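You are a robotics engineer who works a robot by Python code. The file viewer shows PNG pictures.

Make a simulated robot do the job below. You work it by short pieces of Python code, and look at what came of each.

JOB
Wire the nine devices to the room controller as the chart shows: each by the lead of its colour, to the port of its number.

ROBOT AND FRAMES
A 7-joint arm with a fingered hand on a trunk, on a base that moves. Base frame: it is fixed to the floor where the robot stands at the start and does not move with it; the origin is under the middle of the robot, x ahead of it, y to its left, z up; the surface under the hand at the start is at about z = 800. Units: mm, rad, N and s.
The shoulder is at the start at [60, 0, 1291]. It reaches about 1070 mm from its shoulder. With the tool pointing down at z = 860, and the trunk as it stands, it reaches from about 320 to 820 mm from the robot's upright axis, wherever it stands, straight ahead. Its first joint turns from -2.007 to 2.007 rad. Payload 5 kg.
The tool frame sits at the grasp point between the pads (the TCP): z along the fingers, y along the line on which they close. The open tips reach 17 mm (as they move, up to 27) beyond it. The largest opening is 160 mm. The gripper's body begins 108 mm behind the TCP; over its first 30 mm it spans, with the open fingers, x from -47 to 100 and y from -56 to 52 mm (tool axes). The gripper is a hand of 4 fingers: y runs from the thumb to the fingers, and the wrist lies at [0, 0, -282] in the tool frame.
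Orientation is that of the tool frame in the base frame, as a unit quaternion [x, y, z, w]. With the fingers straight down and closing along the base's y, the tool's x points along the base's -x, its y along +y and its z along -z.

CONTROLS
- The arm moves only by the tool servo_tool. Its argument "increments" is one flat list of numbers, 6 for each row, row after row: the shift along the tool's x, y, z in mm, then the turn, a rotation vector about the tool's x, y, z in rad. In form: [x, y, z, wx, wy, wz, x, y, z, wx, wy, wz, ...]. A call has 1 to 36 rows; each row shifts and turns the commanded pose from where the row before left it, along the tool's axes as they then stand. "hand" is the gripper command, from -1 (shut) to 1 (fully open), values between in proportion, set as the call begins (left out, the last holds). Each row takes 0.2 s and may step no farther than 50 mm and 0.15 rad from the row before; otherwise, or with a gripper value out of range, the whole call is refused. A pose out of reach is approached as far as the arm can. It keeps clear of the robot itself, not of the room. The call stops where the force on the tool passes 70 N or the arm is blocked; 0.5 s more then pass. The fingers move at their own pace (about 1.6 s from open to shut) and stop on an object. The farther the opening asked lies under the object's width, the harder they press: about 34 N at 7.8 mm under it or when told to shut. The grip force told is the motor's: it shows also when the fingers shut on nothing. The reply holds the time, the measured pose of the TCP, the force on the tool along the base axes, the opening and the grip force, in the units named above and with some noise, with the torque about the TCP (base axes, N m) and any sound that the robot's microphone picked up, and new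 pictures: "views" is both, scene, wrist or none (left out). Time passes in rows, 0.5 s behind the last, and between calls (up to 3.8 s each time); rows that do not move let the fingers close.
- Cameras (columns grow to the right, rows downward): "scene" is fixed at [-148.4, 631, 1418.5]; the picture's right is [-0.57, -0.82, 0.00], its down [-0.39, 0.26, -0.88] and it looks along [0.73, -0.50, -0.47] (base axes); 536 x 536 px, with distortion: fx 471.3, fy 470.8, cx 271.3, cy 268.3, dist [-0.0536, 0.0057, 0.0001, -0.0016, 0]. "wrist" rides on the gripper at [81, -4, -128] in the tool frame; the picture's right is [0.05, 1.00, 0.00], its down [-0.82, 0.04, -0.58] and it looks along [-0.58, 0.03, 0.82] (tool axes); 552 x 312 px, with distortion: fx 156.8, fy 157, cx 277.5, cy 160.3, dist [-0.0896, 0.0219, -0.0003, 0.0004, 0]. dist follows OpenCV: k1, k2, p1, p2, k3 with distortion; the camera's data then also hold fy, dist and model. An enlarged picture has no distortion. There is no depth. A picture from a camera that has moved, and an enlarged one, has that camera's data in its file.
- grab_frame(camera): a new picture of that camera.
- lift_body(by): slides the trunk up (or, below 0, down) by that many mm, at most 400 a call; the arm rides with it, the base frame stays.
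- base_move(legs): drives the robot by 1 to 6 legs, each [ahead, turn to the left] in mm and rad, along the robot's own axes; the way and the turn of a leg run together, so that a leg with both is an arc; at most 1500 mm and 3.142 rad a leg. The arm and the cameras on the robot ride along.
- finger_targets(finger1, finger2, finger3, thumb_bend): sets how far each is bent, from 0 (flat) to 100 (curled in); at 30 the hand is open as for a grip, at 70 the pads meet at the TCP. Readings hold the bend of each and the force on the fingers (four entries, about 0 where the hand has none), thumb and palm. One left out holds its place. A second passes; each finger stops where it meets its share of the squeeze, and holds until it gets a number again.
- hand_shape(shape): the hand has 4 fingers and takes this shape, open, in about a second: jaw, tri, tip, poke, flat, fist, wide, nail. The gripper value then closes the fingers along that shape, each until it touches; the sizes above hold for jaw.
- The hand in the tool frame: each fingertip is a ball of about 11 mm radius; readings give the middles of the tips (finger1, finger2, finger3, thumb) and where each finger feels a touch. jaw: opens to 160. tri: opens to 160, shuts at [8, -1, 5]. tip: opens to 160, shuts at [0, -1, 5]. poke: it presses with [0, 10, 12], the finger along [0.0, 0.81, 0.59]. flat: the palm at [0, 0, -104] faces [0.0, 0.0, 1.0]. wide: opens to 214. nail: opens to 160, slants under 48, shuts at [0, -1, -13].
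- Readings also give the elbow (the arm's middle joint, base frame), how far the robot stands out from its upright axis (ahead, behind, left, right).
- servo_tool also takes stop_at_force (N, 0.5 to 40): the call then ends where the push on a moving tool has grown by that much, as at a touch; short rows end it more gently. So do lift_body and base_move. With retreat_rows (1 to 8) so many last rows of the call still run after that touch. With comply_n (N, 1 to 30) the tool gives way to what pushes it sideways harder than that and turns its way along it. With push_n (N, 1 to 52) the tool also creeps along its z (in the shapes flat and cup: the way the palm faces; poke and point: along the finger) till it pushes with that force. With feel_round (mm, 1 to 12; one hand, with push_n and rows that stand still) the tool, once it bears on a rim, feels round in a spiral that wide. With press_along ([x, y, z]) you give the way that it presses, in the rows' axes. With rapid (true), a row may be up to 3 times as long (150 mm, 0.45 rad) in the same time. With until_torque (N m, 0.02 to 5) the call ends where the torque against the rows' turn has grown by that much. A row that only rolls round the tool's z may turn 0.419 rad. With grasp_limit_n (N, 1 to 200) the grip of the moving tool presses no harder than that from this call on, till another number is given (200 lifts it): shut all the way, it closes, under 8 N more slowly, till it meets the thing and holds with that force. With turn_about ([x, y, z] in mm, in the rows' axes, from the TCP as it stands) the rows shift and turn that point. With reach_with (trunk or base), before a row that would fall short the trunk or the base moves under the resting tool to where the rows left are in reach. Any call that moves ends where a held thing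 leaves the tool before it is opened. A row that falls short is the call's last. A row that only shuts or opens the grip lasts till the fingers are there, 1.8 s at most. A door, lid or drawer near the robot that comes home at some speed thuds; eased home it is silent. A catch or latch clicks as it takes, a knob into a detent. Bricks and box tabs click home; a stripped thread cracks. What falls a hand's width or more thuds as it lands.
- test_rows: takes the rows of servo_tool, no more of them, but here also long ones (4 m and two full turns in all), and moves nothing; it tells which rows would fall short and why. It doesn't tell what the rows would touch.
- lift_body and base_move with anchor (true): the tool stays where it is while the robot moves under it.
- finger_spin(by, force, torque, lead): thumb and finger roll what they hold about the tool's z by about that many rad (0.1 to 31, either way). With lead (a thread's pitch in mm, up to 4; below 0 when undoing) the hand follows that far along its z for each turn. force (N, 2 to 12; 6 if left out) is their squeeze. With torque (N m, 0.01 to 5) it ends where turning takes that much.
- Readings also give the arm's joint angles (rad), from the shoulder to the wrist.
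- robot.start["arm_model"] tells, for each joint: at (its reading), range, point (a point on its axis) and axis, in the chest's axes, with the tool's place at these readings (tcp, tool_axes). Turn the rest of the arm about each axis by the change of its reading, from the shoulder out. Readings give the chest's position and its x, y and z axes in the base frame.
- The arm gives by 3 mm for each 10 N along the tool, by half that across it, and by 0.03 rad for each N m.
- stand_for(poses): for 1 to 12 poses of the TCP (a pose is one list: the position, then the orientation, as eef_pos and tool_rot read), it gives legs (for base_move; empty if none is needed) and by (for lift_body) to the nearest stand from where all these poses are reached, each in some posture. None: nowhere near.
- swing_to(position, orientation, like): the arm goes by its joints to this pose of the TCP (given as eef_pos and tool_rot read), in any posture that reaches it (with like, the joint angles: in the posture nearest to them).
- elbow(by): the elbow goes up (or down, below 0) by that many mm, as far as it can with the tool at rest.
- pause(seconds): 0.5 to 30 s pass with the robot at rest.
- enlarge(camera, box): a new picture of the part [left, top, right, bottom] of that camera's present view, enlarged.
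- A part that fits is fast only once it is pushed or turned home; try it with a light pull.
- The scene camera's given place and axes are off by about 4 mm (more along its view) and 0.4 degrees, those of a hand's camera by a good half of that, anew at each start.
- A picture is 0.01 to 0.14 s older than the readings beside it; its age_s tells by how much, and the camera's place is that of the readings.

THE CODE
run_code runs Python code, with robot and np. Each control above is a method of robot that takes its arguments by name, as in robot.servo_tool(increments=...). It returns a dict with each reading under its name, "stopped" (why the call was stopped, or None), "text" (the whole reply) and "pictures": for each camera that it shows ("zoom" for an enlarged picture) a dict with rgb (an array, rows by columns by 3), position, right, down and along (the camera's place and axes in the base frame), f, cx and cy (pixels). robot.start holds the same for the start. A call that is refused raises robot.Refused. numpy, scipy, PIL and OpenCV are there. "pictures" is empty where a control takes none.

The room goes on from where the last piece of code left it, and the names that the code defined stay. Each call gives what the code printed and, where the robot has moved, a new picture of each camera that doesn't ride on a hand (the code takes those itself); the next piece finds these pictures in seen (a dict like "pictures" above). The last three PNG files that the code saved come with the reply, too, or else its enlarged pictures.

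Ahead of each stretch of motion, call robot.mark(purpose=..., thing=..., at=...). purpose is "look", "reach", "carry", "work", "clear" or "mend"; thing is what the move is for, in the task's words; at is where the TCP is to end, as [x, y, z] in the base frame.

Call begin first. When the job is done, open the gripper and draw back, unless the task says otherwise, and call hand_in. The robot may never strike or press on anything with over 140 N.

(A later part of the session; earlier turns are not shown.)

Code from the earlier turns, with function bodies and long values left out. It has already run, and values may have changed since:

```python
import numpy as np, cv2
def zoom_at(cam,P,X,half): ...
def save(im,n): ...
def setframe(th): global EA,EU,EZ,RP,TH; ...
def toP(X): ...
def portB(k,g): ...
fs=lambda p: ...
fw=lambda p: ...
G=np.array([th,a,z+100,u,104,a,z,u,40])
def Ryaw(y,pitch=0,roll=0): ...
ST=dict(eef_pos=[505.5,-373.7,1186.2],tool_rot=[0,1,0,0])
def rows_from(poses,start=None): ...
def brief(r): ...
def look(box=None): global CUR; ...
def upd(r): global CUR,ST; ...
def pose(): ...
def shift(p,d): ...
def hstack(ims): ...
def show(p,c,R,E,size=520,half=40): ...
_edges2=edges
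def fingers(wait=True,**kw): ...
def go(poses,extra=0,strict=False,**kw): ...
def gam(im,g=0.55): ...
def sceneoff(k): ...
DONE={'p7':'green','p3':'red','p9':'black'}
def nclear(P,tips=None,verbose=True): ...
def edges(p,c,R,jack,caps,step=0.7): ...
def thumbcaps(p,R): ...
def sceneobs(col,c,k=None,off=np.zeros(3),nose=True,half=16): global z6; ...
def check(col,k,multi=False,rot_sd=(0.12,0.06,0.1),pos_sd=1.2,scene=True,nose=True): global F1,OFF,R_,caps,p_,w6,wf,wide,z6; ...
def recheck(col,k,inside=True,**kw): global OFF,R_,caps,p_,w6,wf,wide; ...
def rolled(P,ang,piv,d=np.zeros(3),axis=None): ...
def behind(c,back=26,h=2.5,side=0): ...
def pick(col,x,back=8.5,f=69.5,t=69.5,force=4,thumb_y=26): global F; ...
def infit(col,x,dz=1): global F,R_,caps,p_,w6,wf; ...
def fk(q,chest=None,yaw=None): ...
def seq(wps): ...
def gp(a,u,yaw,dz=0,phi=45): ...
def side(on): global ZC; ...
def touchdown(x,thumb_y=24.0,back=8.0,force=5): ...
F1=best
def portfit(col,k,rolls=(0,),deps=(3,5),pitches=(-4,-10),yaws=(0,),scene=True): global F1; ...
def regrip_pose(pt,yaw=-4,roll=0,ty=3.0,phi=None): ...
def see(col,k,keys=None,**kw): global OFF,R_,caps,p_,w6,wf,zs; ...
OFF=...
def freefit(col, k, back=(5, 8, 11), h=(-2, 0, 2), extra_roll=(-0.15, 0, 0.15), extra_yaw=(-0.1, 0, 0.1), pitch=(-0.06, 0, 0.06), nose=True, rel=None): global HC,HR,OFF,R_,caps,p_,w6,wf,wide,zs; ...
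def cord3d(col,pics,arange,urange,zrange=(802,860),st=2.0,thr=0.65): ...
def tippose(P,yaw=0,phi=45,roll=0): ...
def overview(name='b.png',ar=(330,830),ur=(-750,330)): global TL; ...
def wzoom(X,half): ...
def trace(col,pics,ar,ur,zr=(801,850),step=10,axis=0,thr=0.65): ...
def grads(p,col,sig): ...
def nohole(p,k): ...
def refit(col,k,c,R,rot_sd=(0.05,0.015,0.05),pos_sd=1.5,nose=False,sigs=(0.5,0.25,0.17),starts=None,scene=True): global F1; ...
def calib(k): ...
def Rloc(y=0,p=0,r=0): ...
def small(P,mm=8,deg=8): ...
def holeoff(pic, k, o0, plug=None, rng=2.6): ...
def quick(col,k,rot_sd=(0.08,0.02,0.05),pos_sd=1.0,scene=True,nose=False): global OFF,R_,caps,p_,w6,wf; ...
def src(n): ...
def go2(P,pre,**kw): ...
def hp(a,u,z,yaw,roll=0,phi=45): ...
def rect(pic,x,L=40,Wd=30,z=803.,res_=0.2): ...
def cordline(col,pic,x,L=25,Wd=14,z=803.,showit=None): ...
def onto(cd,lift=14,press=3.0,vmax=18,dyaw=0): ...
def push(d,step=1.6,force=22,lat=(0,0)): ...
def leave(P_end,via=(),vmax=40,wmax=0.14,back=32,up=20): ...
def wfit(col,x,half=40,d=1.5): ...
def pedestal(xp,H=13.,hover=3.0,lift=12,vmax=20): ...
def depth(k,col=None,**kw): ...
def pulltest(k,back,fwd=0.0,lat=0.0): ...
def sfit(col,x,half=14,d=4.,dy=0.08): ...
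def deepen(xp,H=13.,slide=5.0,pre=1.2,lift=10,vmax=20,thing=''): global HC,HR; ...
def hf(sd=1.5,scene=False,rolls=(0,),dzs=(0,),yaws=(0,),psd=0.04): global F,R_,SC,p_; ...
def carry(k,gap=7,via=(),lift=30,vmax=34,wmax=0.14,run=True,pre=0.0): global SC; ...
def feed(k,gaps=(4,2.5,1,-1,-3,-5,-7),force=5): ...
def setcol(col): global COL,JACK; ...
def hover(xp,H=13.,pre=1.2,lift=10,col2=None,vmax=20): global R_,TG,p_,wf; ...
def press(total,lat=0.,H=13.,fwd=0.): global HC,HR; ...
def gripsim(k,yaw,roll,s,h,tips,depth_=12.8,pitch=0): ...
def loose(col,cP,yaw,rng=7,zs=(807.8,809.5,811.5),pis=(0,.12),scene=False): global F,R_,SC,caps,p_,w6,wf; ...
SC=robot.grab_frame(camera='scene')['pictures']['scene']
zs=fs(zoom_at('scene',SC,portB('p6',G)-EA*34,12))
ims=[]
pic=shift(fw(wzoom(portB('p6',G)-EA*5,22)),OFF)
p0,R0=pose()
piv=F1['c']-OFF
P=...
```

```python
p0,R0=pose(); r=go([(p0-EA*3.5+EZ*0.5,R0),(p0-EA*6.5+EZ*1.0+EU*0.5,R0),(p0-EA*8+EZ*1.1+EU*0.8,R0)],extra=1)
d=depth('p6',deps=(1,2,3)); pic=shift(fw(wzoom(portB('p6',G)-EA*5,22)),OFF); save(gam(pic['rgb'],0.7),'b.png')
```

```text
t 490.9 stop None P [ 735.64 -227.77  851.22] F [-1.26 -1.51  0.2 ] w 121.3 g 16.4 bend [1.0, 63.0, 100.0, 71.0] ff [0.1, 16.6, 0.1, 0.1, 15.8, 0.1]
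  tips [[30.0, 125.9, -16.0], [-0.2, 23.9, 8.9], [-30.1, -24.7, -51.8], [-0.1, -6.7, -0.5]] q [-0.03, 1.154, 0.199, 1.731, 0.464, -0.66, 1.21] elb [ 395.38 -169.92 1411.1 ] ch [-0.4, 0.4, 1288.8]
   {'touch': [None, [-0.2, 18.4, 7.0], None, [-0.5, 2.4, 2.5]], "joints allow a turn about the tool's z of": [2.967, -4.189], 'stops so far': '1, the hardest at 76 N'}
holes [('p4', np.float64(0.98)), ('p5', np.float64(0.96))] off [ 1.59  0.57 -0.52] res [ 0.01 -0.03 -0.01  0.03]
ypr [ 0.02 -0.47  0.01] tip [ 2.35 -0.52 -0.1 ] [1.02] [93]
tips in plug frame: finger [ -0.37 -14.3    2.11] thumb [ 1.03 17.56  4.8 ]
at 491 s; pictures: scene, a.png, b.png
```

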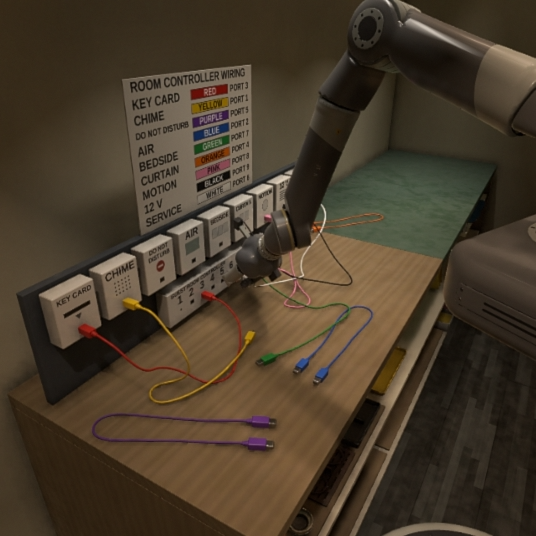

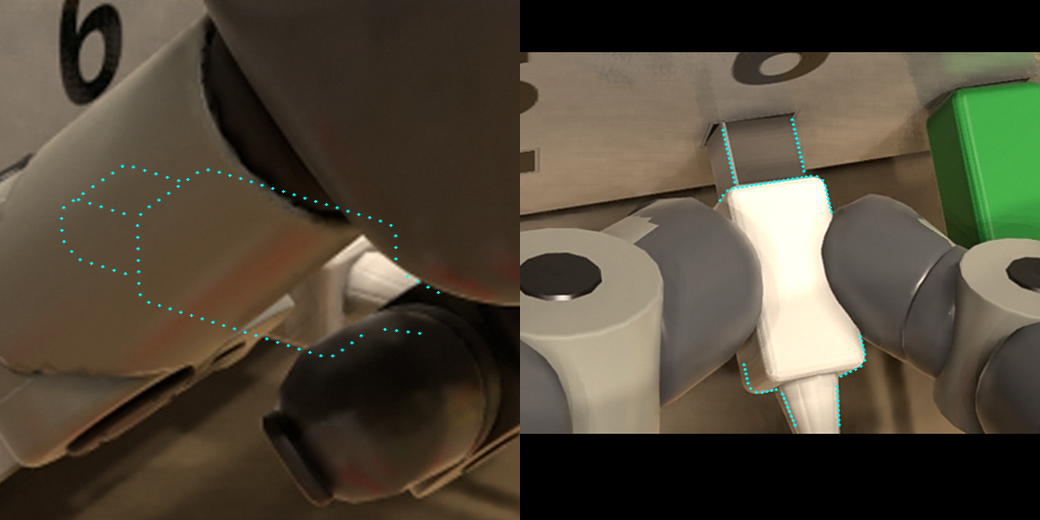

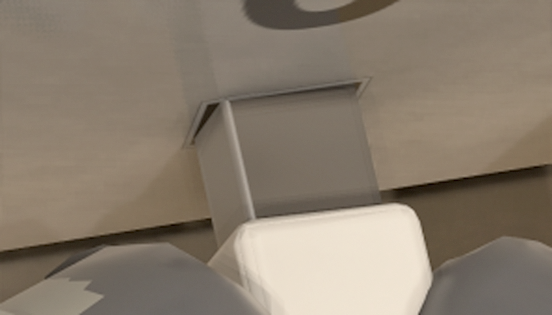

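```python
p0,R0=pose(); piv=F1['c']-OFF
r=go(small([rolled((p0,R0),-2.5,piv,-EA*0.4),rolled((p0,R0),-5.5,piv,-EA*0.4-EU*0.4)]),extra=1)
d=depth('p6',deps=(1,2,3)); pic=shift(fw(wzoom(portB('p6',G)-EA*5,22)),OFF); save(gam(pic['rgb'],0.7),'b.png')
```

```text
t 491.8 stop None P [ 736.75 -226.74  851.49] F [0.61 0.82 0.  ] w 121.3 g 16.7 bend [1.0, 63.0, 100.0, 71.0] ff [0.0, 16.5, 0.0, 0.0, 16.6, 0.0]
  tips [[30.0, 125.9, -16.0], [-0.2, 23.9, 8.9], [-30.1, -24.7, -51.8], [-0.1, -6.7, -0.5]] q [-0.106, 1.164, 0.148, 1.733, 0.565, -0.735, 1.175] elb [ 406.89 -145.49 1409.  ] ch [-0.6, 0.3, 1288.8]
   {'touch': [None, [0.6, 18.2, 6.7], None, [0.2, 3.0, 2.3]], "joints allow a turn about the tool's z of": [2.967, -4.014], 'stops so far': '1, the hardest at 76 N'}
holes [('p4', np.float64(1.04)), ('p5', np.float64(1.02))] off [-0.11 -0.27 -1.97] res [ 0.01 -0.03 -0.01  0.04]
ypr [-0.68  2.38  1.75] tip [ 1.62 -0.52 -0.73] [0.94] [103]
tips in plug frame: finger [ -0.14 -14.56   2.91] thumb [ 0.78 17.41  1.78]
at 492 s; pictures: scene, a.png, b.png
```

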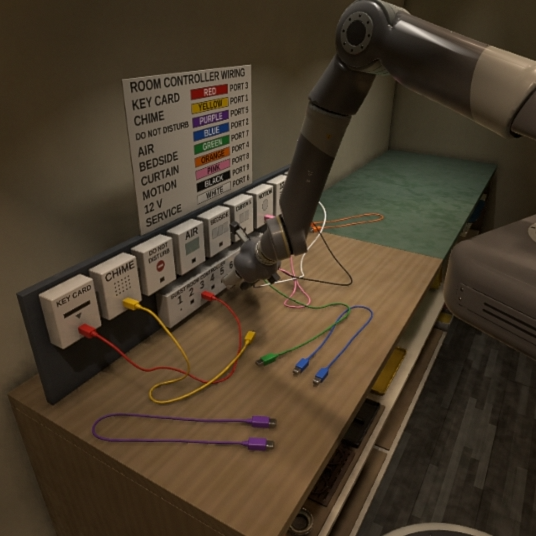

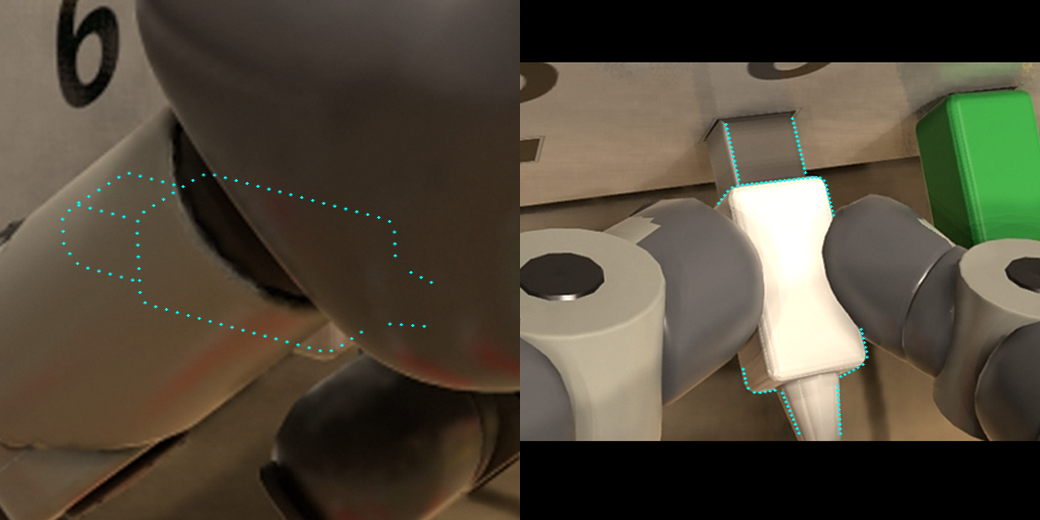

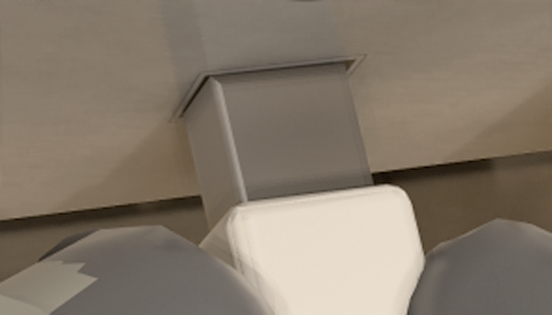

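```python
p0,R0=pose(); piv=F1['c']-OFF
P=[rolled((p0,R0),-1.2,piv,EA*1.2+EU*0.3)]+[rolled((p0,R0),-1.2,piv,EA*d+EU*(0.3+0.1*d)) for d in(3,5,7,9)]
r=go(small(P),stop_at_force=9); d=depth('p6',deps=(3,5,7,9))
```

```text
t 493.1 stop None P [ 741.29 -226.51  849.91] F [-5.9  -1.97  0.4 ] w 120.8 g 16.8 bend [1.0, 63.0, 100.0, 71.0] ff [0.0, 17.6, 0.0, 0.0, 16.0, 0.0]
  tips [[30.0, 125.9, -16.0], [-0.2, 23.9, 8.9], [-30.1, -24.7, -51.8], [-0.4, -5.9, -0.7]] q [-0.136, 1.173, 0.131, 1.71, 0.607, -0.733, 1.15] elb [ 411.77 -134.64 1403.8 ] ch [-2.6, -1.3, 1289.3]
   {'touch': [None, [0.0, 18.5, 7.0], None, [0.1, 2.5, 2.4]], "joints allow a turn about the tool's z of": [2.967, -4.014], 'stops so far': '1, the hardest at 76 N'}
holes [('p4', np.float64(0.95)), ('p5', np.float64(0.97))] off [ 1.5   0.22 -0.62] res [ 0.   -0.06 -0.01  0.06]
ypr [ 0.43 -0.54 -4.57] tip [ 7.54 -0.33 -0.38] [0.9] [87]
tips in plug frame: finger [ -0.12 -13.86   2.78] thumb [ 0.99 17.39  4.47]
at 493 s; pictures: scene, a.png
```

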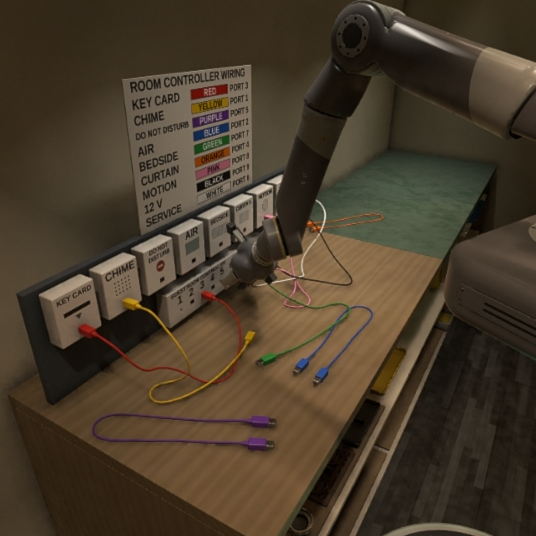

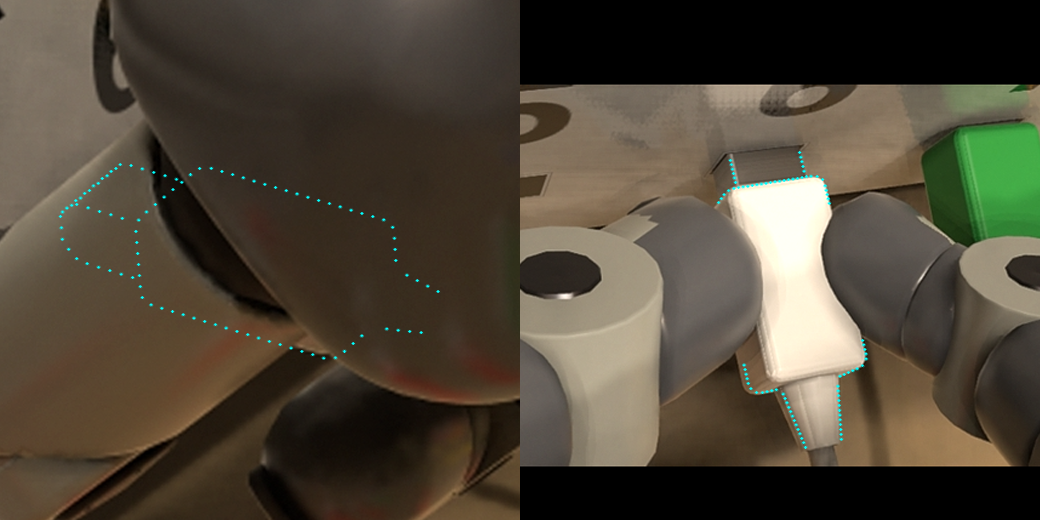

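```python
p0,R0=pose(); r=go([(p0+EA*d-EU*0.4,R0) for d in(2,4,5.8,7.3,8.4)],extra=1); d=depth('p6',rolls=(-4,0))
```

```text
t 494.3 stop None P [ 745.66 -226.69  849.72] F [-16.2    0.33   0.9 ] w 119.9 g 19.8 bend [1.0, 62.0, 100.0, 71.0] ff [0.0, 18.2, 0.0, 0.0, 22.1, 0.0]
  tips [[30.0, 125.9, -16.0], [0.1, 24.4, 9.1], [-30.1, -24.7, -51.8], [0.1, -4.6, -0.8]] q [-0.148, 1.176, 0.122, 1.689, 0.623, -0.71, 1.131] elb [ 411.56 -127.58 1400.5 ] ch [-1.2, -1.2, 1288.3]
   {'touch': [None, [-0.3, 18.4, 7.0], None, [2.1, 1.8, 5.3]], "joints allow a turn about the tool's z of": [2.967, -4.014], 'stops so far': '1, the hardest at 76 N'}
holes [('p4', np.float64(0.94)), ('p5', np.float64(0.93))] off [ 1.76  0.59 -1.37] res [ 0.01 -0.05 -0.01  0.05]
ypr [ 1.91 -1.14 -0.36] tip [11.29  0.13 -0.23] [0.84] [76]
tips in plug frame: finger [  0.57 -13.73   3.24] thumb [ 2.27 16.86  3.06]
at 494 s; pictures: scene, a.png
```

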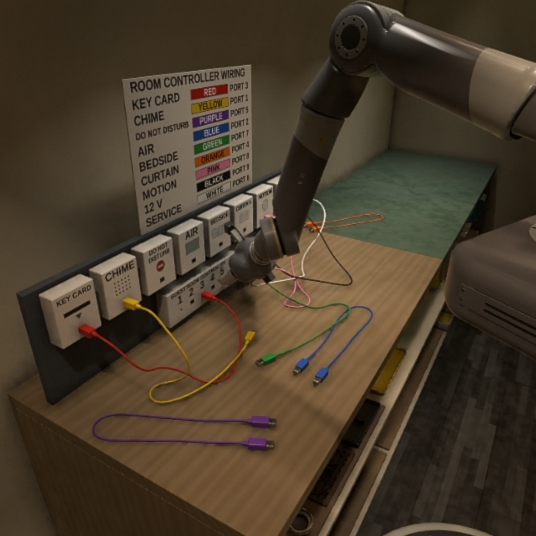

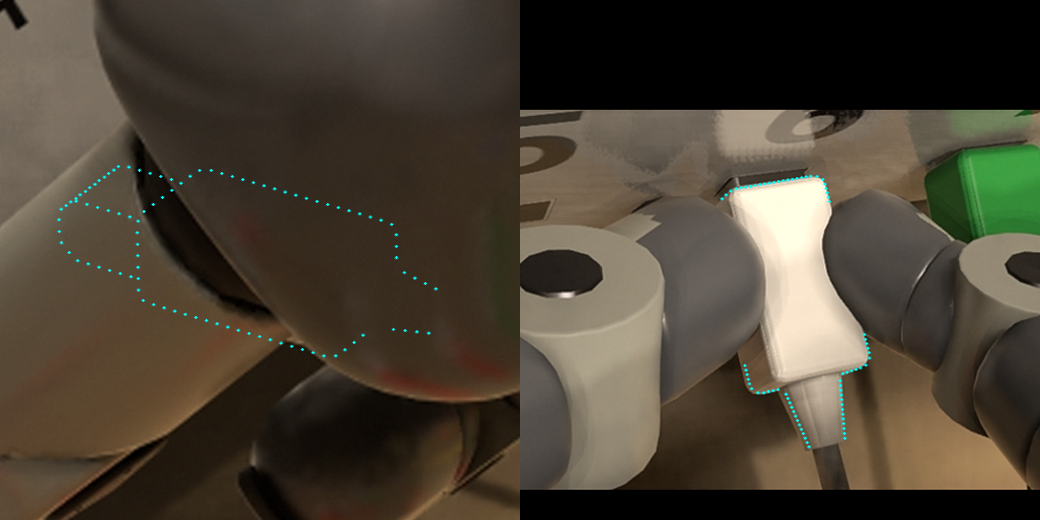

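```python
robot.mark(purpose='work',thing='white plug into port 6',at=[float(v) for v in pose()[0]-EA*8])
p0,R0=pose(); r=go([(p0-EA*4,R0),(p0-EA*7.5,R0)],extra=1); p_,R_=pose()
for fy,fz in((24.4,9.1),(29,7.5),(31,7),(33,7)):
    T=[list(t) for t in ST['fingertips']]; T[1]=[0,fy,fz]; print(fy,nclear((p_+OFF,R_),T),nclear((p_+OFF-EA*9,R_),T))
d=depth('p6',rolls=(-4,0))
```

```text
t 495.1 stop None P [ 745.72 -226.96  848.68] F [-2.98 -0.7  -0.3 ] w 120.4 g 17.3 bend [1.0, 62.0, 100.0, 71.0] ff [0.0, 16.9, 0.1, 0.1, 15.8, 0.1]
  tips [[30.0, 125.9, -16.0], [0.1, 24.4, 9.1], [-30.1, -24.7, -51.8], [0.1, -4.6, -0.8]] q [-0.141, 1.176, 0.127, 1.698, 0.611, -0.728, 1.143] elb [ 411.9  -134.15 1401.6 ] ch [-0.3, 0.9, 1288.8]
   {'touch': [None, [0.7, 19.0, 6.6], None, [0.0, 3.9, 2.5]], "joints allow a turn about the tool's z of": [2.967, -4.014], 'stops so far': '1, the hardest at 76 N'}
24.4 {'p7': (2.7, 'fdip')} {'p7': (3.8, 'flink')}
29 {'p7': (0.7, 'flink')} {'p7': (1.5, 'flink')}
31 {'p7': (-0.3, 'flink')} {'p7': (0.4, 'flink')}
33 {'p7': (-1.7, 'flink')} {'p7': (-1.1, 'ftip')}
holes [('p4', np.float64(0.93)), ('p5', np.float64(0.94))] off [0.97 0.71 0.18] res [-0.   -0.04  0.    0.04]
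ypr [ 1.95 -0.97  0.15] tip [11.26  0.14 -0.23] [1.01] [76]
tips in plug frame: finger [ -0.06 -13.82   3.86] thumb [ 1.57 16.77  3.34]
at 495 s; pictures: scene, a.png
```

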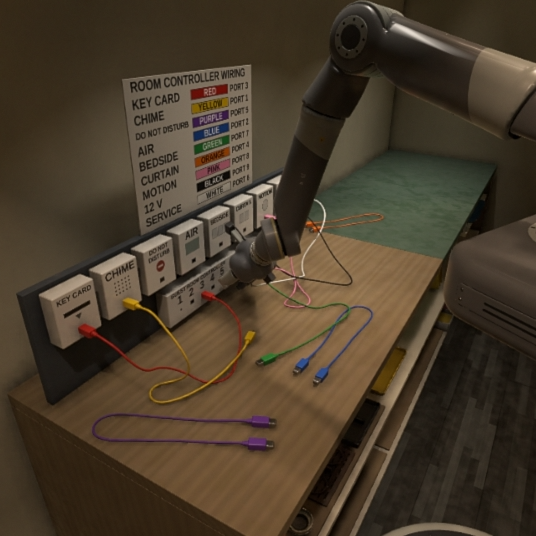

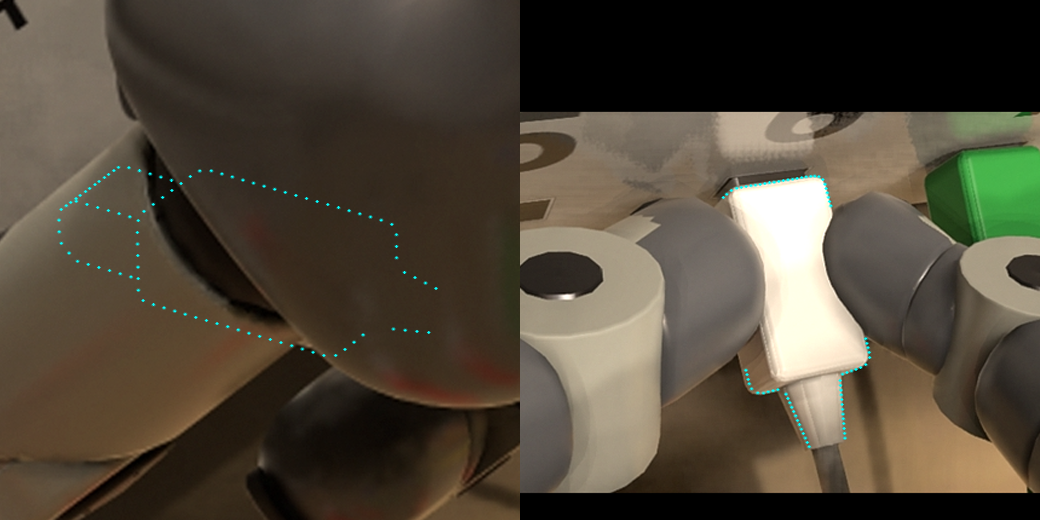

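```python
p0,R0=pose(); r=go([(p0-EA*2.5+EZ*0.6,R0)])
r=fingers(finger2=60.5,thumb_bend=69,wait=False)
wf=look(); p_,R_=pose(); c=portB('p6',G)-EA*16.5-OFF; print([((p_+R_@ST['fingertips'][i]-c)@Ryaw(0)) for i in(1,3)],nclear((p_+OFF,R_))); save(wzoom(c,60)['rgb'],'a.png')
```

```text
t 495.6 stop None P [ 745.31 -227.27  850.22] F [ 1.07 -1.94 -2.9 ] w 121.0 g 15.3 bend [1.0, 62.0, 100.0, 71.0] ff [0.0, 16.3, 0.1, 0.0, 14.6, 0.0]
  tips [[30.0, 125.9, -16.0], [0.5, 23.9, 8.8], [-30.1, -24.7, -51.8], [0.4, -5.9, -0.9]] q [-0.138, 1.173, 0.129, 1.703, 0.606, -0.731, 1.145] elb [ 409.84 -135.94 1403.9 ] ch [0.2, 1.1, 1288.7]
   {'touch': [None, [-0.3, 19.9, 6.6], None, [0.1, 2.9, 2.5]], "joints allow a turn about the tool's z of": [2.967, -4.014], 'stops so far': '1, the hardest at 76 N'}
t 496.9 stop None P [ 744.22 -225.03  850.94] F [ 0.75  2.3  -0.8 ] w 119.3 g 3.7 bend [1.0, 59.0, 100.0, 74.0] ff [0.1, 3.0, 0.1, 0.0, 4.7, 0.0]
  tips [[30.0, 125.9, -16.0], [0.2, 30.3, 9.4], [-30.1, -24.7, -51.8], [0.0, -4.2, 1.3]] q [-0.138, 1.171, 0.131, 1.707, 0.604, -0.733, 1.147] elb [ 409.84 -135.94 1403.9 ] ch [-0.2, 1.4, 1288.7]
   {'mean force': [-1.04, -0.92, -0.21], 'touch': [None, [0.3, 22.0, 7.4], None, [-0.5, 6.4, 5.1]], 'stops so far': '1, the hardest at 76 N'}
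[array([ -2.22, -18.36,   6.62]), array([ 0.63, 16.84,  3.62])] {'p7': (2.3, 'flink')}
at 497 s; pictures: scene, a.png
```

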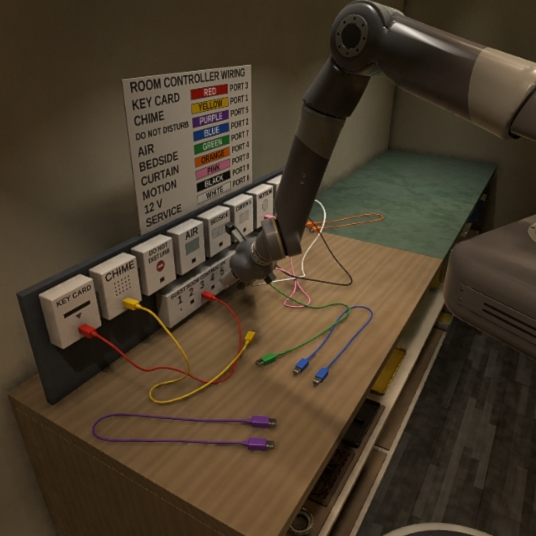

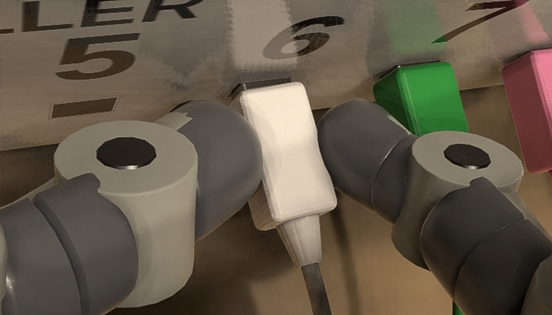

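```python
p0,R0=pose(); r=go([(p0-EA*0.3,R0),(p0-EA*1.5-EZ*0.3,R0),(p0-EA*5-EZ*1.2,R0),(p0-EA*9-EZ*2.2,R0)])
d=depth('p6',rolls=(-4,0)); print(nclear((p_+OFF,R_)))
```

```text
t 497.9 stop stopped in row 3: the held thing left the tool; the commanded pose is now the measured one P [ 744.1  -226.92  848.77] F [-0.86  0.52 -0.5 ] w 125.0 g 0.5 bend [1.0, 61.0, 100.0, 68.0] ff [0.0, 0.3, 0.0, 0.0, 0.6, 0.0]
  tips [[30.0, 125.9, -16.0], [0.3, 27.2, 10.9], [-30.1, -24.7, -51.8], [-0.6, -10.3, 0.0]] q [-0.134, 1.173, 0.131, 1.707, 0.602, -0.733, 1.147] elb [ 406.17 -134.1  1403.1 ] ch [-0.3, 1.1, 1288.8]
   {'touch': [None, None, None, [4.0, -5.8, 10.9]], "joints allow a turn about the tool's z of": [2.967, -4.014], 'stops so far': '1, the hardest at 76 N', 'stopped in row 3': 'the held thing left the tool; the commanded pose is now the measured one'}
Traceback (most recent call last):
  File "code315", line 2, in <module>
    p0,R0=pose(); r=go([(p0-EA*0.3,R0),(p0-EA*1.5-EZ*0.3,R0),(p0-EA*5-EZ*1.2,R0),(p0-EA*9-EZ*2.2,R0)])
                    ~~^^^^^^^^^^^^^^^^^^^^^^^^^^^^^^^^^^^^^^^^^^^^^^^^^^^^^^^^^^^^^^^^^^^^^^^^^^^^^^^^
  File "code63", line 7, in go
    if 'as much as was asked' not in r['stopped']: raise RuntimeError('STOPPED: '+r['stopped'])
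                                                   ^^^^^^^^^^^^^^^^^^^^^^^^^^^^^^^^^^^^^^^^^^^^
RuntimeError: STOPPED: stopped in row 3: the held thing left the tool; the commanded pose is now the measured one
at 498 s; pictures: scene
```

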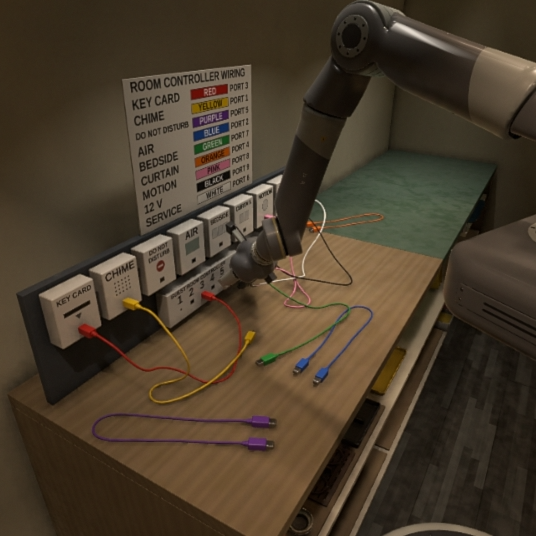

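```python
p0,R0=pose(); r=go([(p0-EA*4-EU*0.3,R0),(p0-EA*8.5-EZ*0.6-EU*0.6,R0)])
d=depth('p6',rolls=(-4,0)); print(nclear((p_+OFF,R_)))
```

```text
t 498.7 stop None P [ 734.97 -228.58  850.57] F [0.07 0.63 0.2 ] w 124.5 g 0.1 bend [1.0, 60.0, 100.0, 68.0] ff [0.0, 0.1, 0.0, 0.0, 0.0, 0.0]
  tips [[30.0, 125.9, -16.0], [0.1, 29.1, 8.6], [-30.1, -24.7, -51.8], [-0.4, -10.6, -0.9]] q [-0.122, 1.166, 0.136, 1.735, 0.592, -0.756, 1.164] elb [ 409.78 -139.34 1403.9 ] ch [-0.3, 1.1, 1288.8]
   {"joints allow a turn about the tool's z of": [2.967, -4.014], 'stops so far': '1, the hardest at 76 N'}
holes [('p4', np.float64(0.98)), ('p5', np.float64(0.97))] off [ 0.87  0.67 -0.42] res [ 0.01 -0.01 -0.01  0.01]
ypr [ 1.33  1.78 -0.78] tip [10.85 -0.33 -0.28] [1.25] [113]
tips in plug frame: finger [-12.11 -19.36   4.6 ] thumb [-8.01 21.16  1.75]
{'p7': (0.5, 'ftip')}
at 499 s; pictures: scene, a.png
```

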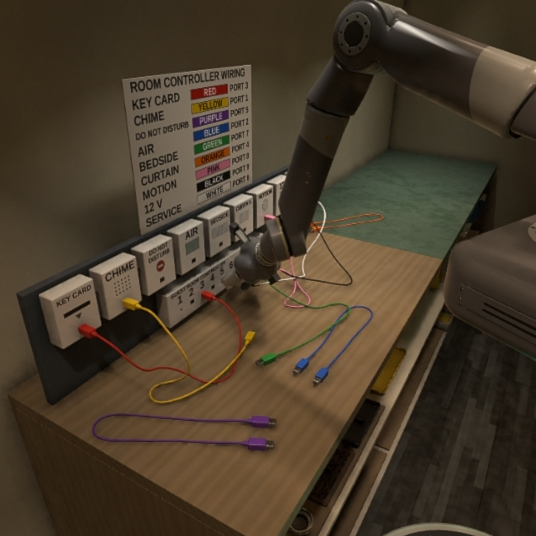

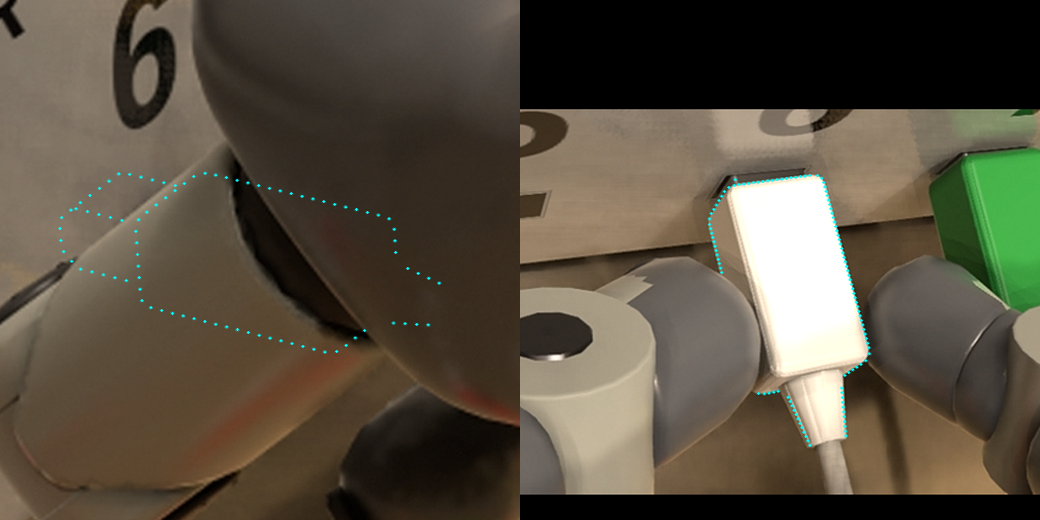

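```python
p0,R0=pose(); r=go([(p0+EA*2.2-EZ*2.0+EU*0.8,R0)])
r=fingers(finger2=90,thumb_bend=78,wait=False); d=depth('p6',rolls=(-4,0)); print(nclear((p_+OFF,R_)))
```

```text
t 499.4 stop None P [ 736.42 -227.28  849.  ] F [0.45 0.01 0.2 ] w 128.9 g 0.5 bend [1.0, 60.0, 100.0, 69.0] ff [0.1, 0.1, 0.0, 0.1, 0.0, 0.1]
  tips [[30.0, 125.9, -16.0], [0.1, 30.0, 6.9], [-30.1, -24.7, -51.8], [-0.2, -13.9, 3.5]] q [-0.127, 1.171, 0.134, 1.724, 0.595, -0.75, 1.159] elb [ 407.37 -137.43 1402.2 ] ch [-0.3, 1.2, 1288.8]
   {"joints allow a turn about the tool's z of": [2.967, -4.014], 'stops so far': '1, the hardest at 76 N'}
t 500.4 stop None P [ 739.31 -225.32  848.17] F [ 3.45  3.57 -0.1 ] w 116.9 g 17.3 bend [1.0, 60.0, 100.0, 75.0] ff [0.1, 15.5, 0.0, 0.0, 18.5, 0.0]
  tips [[30.0, 125.9, -16.0], [0.1, 30.0, 6.9], [-30.1, -24.7, -51.8], [-0.3, -2.1, -2.2]] q [-0.129, 1.173, 0.136, 1.721, 0.593, -0.749, 1.157] elb [ 408.99 -136.1  1405.7 ] ch [0.1, 1.4, 1288.8]
   {'mean force': [1.21, 1.89, -0.13], 'touch': [None, [0.0, 23.3, 3.9], None, [-0.3, 6.3, 2.0]], 'stops so far': '1, the hardest at 76 N'}
holes [('p4', np.float64(0.99)), ('p5', np.float64(0.98))] off [ 0.71  0.68 -1.04] res [ 0.01 -0.02 -0.01  0.02]
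ypr [2.63 2.44 1.47] tip [10.82 -0.18 -0.52] [1.24] [84]
tips in plug frame: finger [ -9.42 -15.6    3.52] thumb [-6.45 17.53  0.84]
{'p7': (2.3, 'flink')}
at 500 s; pictures: scene, a.png
```

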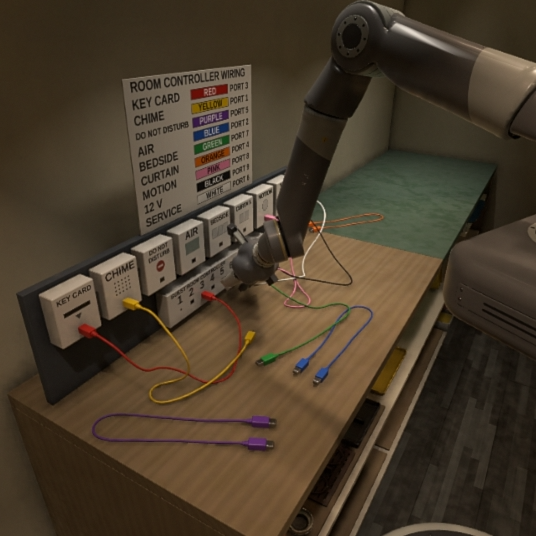

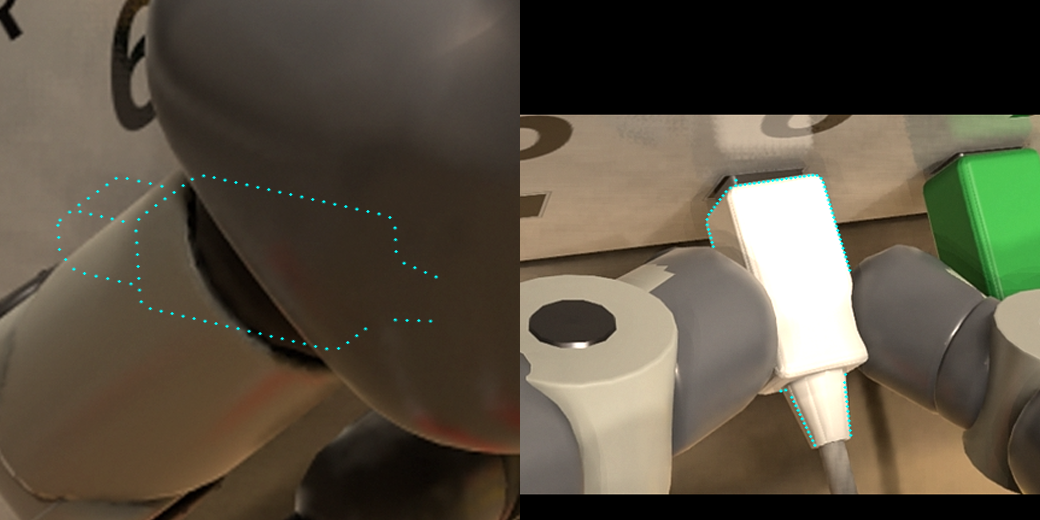

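```python
p0,R0=pose(); r=go([(p0+EA*d+EU*l-EZ*0.3,R0) for d,l in((1.5,1.3),(3.5,2.2),(5.5,2.4),(7.2,2.5),(8.6,2.6))],extra=1); d=depth('p6',rolls=(-4,0))
```

```text
t 501.7 stop None P [ 742.8  -224.08  845.17] F [-5.18  3.55 -0.3 ] w 114.9 g 17.2 bend [1.0, 59.0, 100.0, 76.0] ff [0.0, 15.8, 0.0, 0.0, 19.0, 0.0]
  tips [[30.0, 125.9, -16.0], [-0.4, 31.3, 7.4], [-30.1, -24.7, -51.8], [-0.3, -0.8, -3.2]] q [-0.141, 1.182, 0.131, 1.703, 0.616, -0.737, 1.147] elb [ 408.48 -131.32 1400.7 ] ch [-0.7, 1.2, 1288.7]
   {'touch': [None, [0.1, 25.3, 3.6], None, [-0.1, 8.8, 0.0]], "joints allow a turn about the tool's z of": [2.967, -4.014], 'stops so far': '1, the hardest at 76 N'}
holes [('p4', np.float64(0.96)), ('p5', np.float64(0.97))] off [ 0.58  0.55 -0.31] res [-0.   -0.05 -0.    0.06]
ypr [ 3.35  2.85 -0.7 ] tip [11.19 -0.13 -0.96] [1.11] [89]
tips in plug frame: finger [ -7.09 -15.69   0.53] thumb [-4.16 17.99  0.52]
at 502 s; pictures: scene, a.png
```

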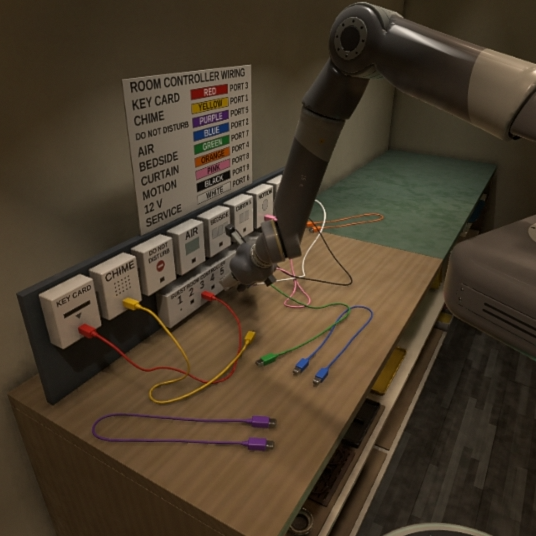

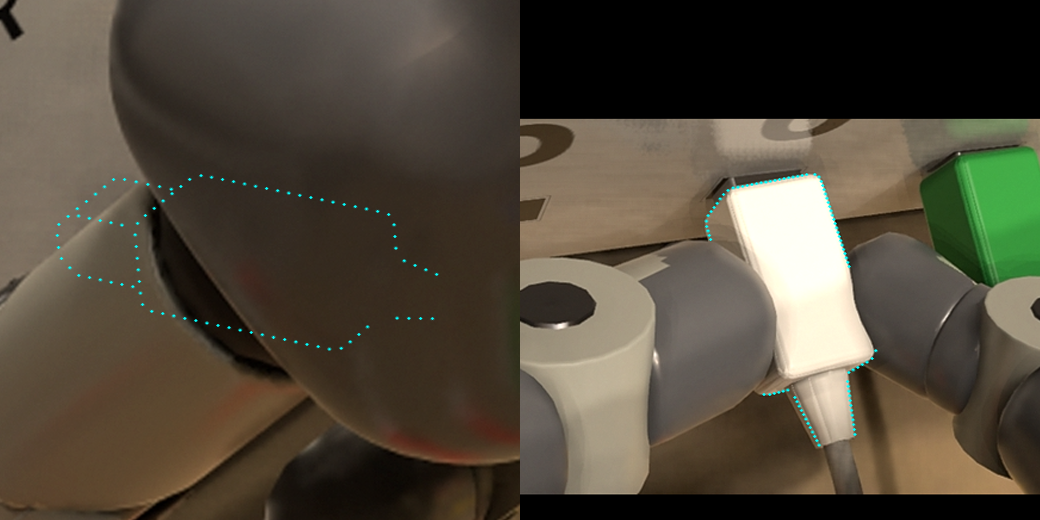

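```python
p0,R0=pose(); r=go([(p0+EA*d+EU*l+EZ*0.3,R0) for d,l in((0.3,2.2),(1.5,3.8),(3.2,4.2),(4.8,4.4))],extra=1); d=depth('p6',rolls=(-4,0))
```

```text
t 502.8 stop None P [ 745.12 -220.5   845.55] F [-10.72  -0.48  -0.6 ] w 113.5 g 17.6 bend [1.0, 58.0, 100.0, 79.0] ff [0.0, 18.0, 0.0, 0.1, 17.7, 0.1]
  tips [[30.0, 125.9, -16.0], [0.1, 33.9, 7.2], [-30.1, -24.7, -51.8], [-0.5, 2.4, -3.3]] q [-0.154, 1.183, 0.127, 1.693, 0.63, -0.726, 1.138] elb [ 411.69 -127.09 1398.4 ] ch [-0.7, 0.8, 1288.7]
   {'touch': [None, [0.4, 25.2, 5.2], None, [4.2, 8.6, 6.4]], "joints allow a turn about the tool's z of": [2.967, -4.014], 'stops so far': '1, the hardest at 76 N'}
holes [('p4', np.float64(0.97)), ('p5', np.float64(1.04))] off [ 0.88  0.08 -1.59] res [ 0.01 -0.08 -0.01  0.08]
ypr [ 1.28  1.96 -2.4 ] tip [11.34 -0.37 -0.95] [1.08] [88]
tips in plug frame: finger [ -4.54 -16.03   0.8 ] thumb [-3.28 17.16  1.33]
at 503 s; pictures: scene, a.png
```

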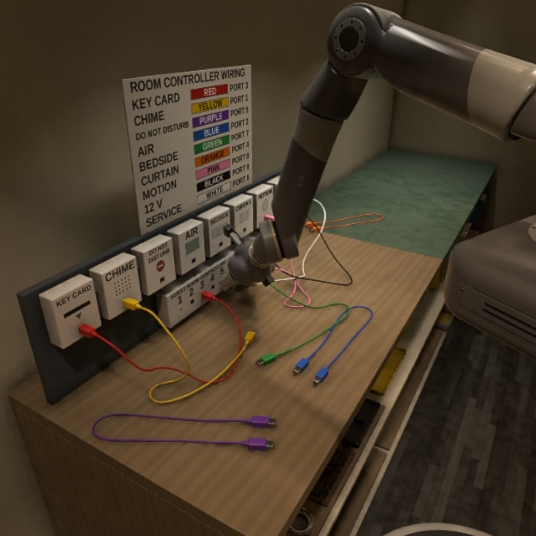

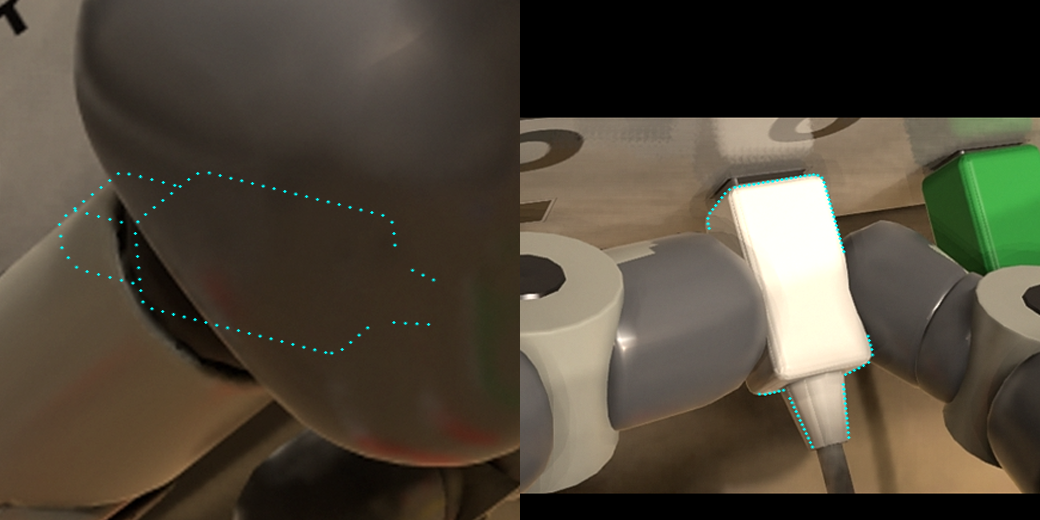

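```python
p0,R0=pose(); r=upd(robot.servo_tool(increments=rows_from([(p0+EA*d+EU*l,R0) for d,l in((1.6,0.2),(3.4,0.3))])+[0.]*6)); brief(r); d=depth('p6',rolls=(-4,0))
```

```text
t 503.6 stop None P [ 747.6  -219.8   844.52] F [-12.19   0.88  -0.4 ] w 112.7 g 18.5 bend [1.0, 58.0, 100.0, 80.0] ff [0.1, 18.2, 0.0, 0.0, 18.9, 0.0]
  tips [[30.0, 125.9, -16.0], [-0.3, 34.2, 7.1], [-29.7, -25.0, -52.8], [-0.5, 2.4, -3.3]] q [-0.157, 1.185, 0.126, 1.684, 0.637, -0.717, 1.131] elb [ 415.77 -125.69 1396.4 ] ch [-0.5, -0.1, 1289.6]
   {'touch': [None, [-0.5, 26.6, 5.1], None, [2.0, 8.7, 6.3]], "joints allow a turn about the tool's z of": [2.967, -4.014], 'heard': 'snap', 'stops so far': '1, the hardest at 76 N'}
holes [('p4', np.float64(0.93))] off [0.91 0.16 0.27] res [-0. -0.]
ypr [ 0.5   1.97 -4.74] tip [12.86 -0.8  -0.43] [0.93] [59]
tips in plug frame: finger [ -3.82 -15.54   0.3 ] thumb [-2.54 17.82  2.42]
at 504 s; pictures: scene, a.png
```

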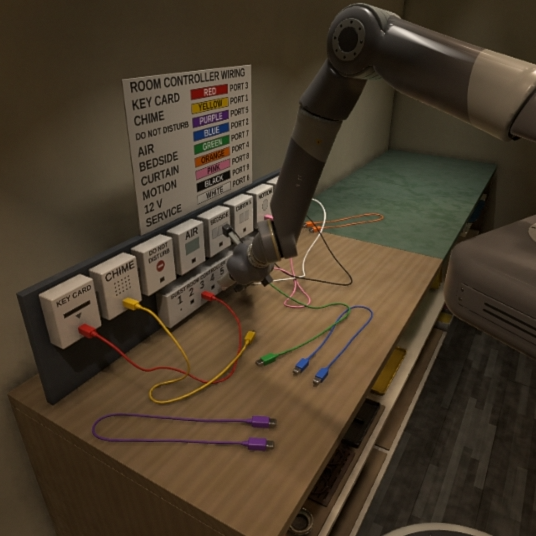

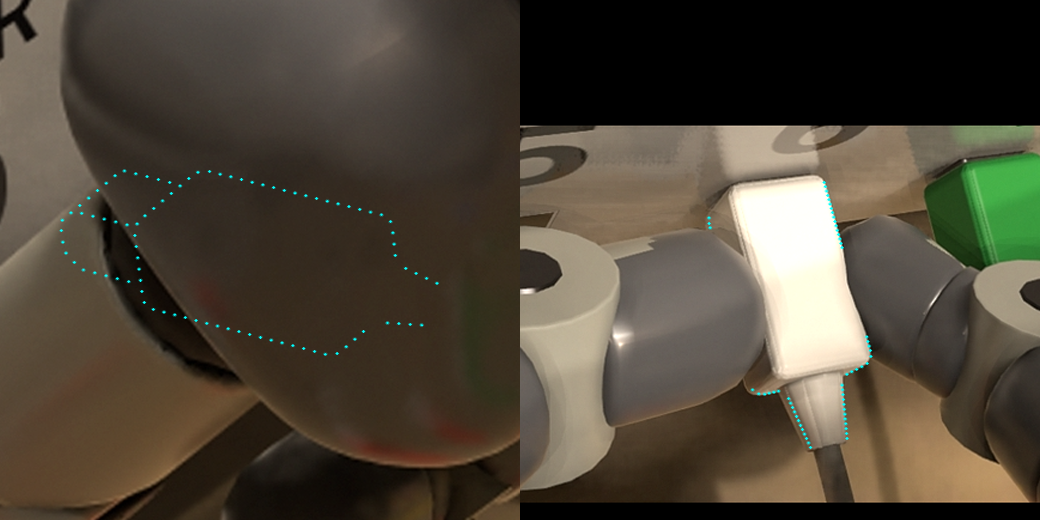

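```python
p0,R0=pose(); r=upd(robot.servo_tool(increments=rows_from([(p0-EA*d+EU*0.3,R0) for d in(3.5,6.5,8.3)])+[0.]*12)); brief(r); print(toP(np.array(r['mean force']))); d=depth('p6',rolls=(-4,0),deps=(11,12.8))
```

```text
t 504.6 stop None P [ 745.54 -220.89  845.63] F [ 0.72 -0.12 -0.7 ] w 112.8 g 16.8 bend [1.0, 58.0, 100.0, 80.0] ff [0.0, 16.6, 0.0, 0.0, 16.6, 0.0]
  tips [[30.0, 125.9, -16.0], [-0.3, 34.2, 7.1], [-30.0, -25.4, -51.8], [-0.5, 2.4, -3.3]] q [-0.145, 1.182, 0.134, 1.698, 0.616, -0.733, 1.143] elb [ 414.1  -130.65 1397.7 ] ch [0.6, -0.6, 1288.6]
   {'mean force': [0.77, 0.37, -0.86], 'touch': [None, [-0.4, 26.8, 4.7], None, [0.4, 9.0, 3.4]], "joints allow a turn about the tool's z of": [2.967, -4.014], 'stops so far': '1, the hardest at 76 N'}
[ 0.85  0.01 -0.86]
holes [('p4', np.float64(0.93)), ('p5', np.float64(0.9))] off [ 1.81  1.06 -0.12] res [-0.   -0.1   0.    0.11]
ypr [ 1.06  2.47 -6.46] tip [12.9  -0.61 -0.74] [1.01] [59]
tips in plug frame: finger [ -4.95 -15.71   0.59] thumb [-3.62 17.58  3.67]
at 505 s; pictures: scene, a.png
```

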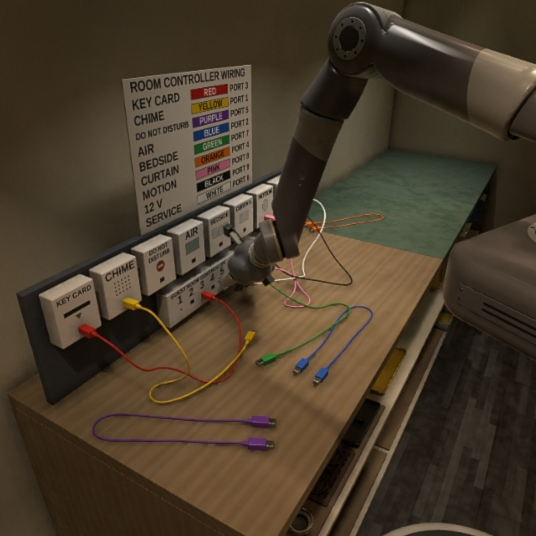

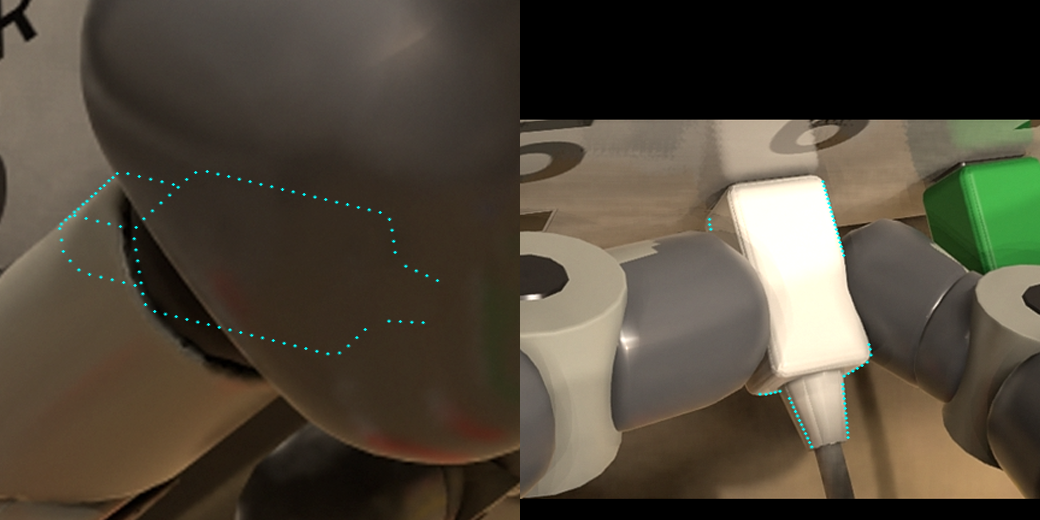

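```python
p0,R0=pose(); r=upd(robot.servo_tool(increments=rows_from([(p0-EA*2.2,R0)])+[0.]*12)); brief(r); f=toP(np.array(r['mean force'])); print(f)
if f[0]>2 and 'heard' not in r:
    robot.mark(purpose='clear',thing='white plug at port 6',at=[float(v) for v in p0-EA*40+EZ*20])
    r=fingers(finger2=56,thumb_bend=73,wait=False); DONE['p6']='white'
    if max(r['finger forces'])>1.5: r=upd(robot.pause(seconds=0.6)); brief(r)
wf=look(); p_,R_=pose(); print(nclear((p_+OFF,R_))); save(wzoom(portB('p6',G)-EA*15-EU*20,70)['rgb'],'a.png')
```

```text
t 505.3 stop None P [ 746.29 -219.64  846.32] F [ 2.21 -0.71 -0.8 ] w 112.8 g 15.9 bend [1.0, 58.0, 100.0, 80.0] ff [0.0, 16.7, 0.0, 0.0, 15.6, 0.0]
  tips [[30.0, 125.9, -16.0], [0.1, 34.2, 8.6], [-30.0, -25.4, -51.8], [-0.5, 2.4, -3.3]] q [-0.143, 1.18, 0.134, 1.702, 0.613, -0.738, 1.147] elb [ 412.88 -132.29 1399.4 ] ch [0.6, -0.6, 1288.7]
   {'mean force': [3.48, 0.51, -0.47], 'touch': [None, [0.1, 26.3, 5.0], None, [1.7, 10.1, 3.3]], "joints allow a turn about the tool's z of": [2.967, -4.014], 'stops so far': '1, the hardest at 76 N'}
[ 3.37 -1.02 -0.47]
t 506.6 stop None P [ 743.21 -218.88  848.03] F [-0.93 -2.21  0.1 ] w 118.8 g 0.2 bend [1.0, 56.0, 100.0, 70.0] ff [0.0, 0.0, 0.0, 0.0, 1.3, 0.0]
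  tips [[30.0, 125.9, -16.0], [0.2, 36.7, 7.1], [-30.0, -25.4, -51.8], [1.1, -2.7, 2.1]] q [-0.147, 1.176, 0.133, 1.709, 0.62, -0.744, 1.145] elb [ 409.82 -131.51 1402.  ] ch [-0.7, 0.3, 1289.5]
   {'mean force': [-1.23, -1.4, 0.17], 'touch': [None, None, None, [8.4, -3.5, 17.1]], 'stops so far': '1, the hardest at 76 N'}
{'p7': (3.4, 'flink'), 'p6': (-1.7, 'ftip')}
at 507 s; pictures: scene, a.png
```

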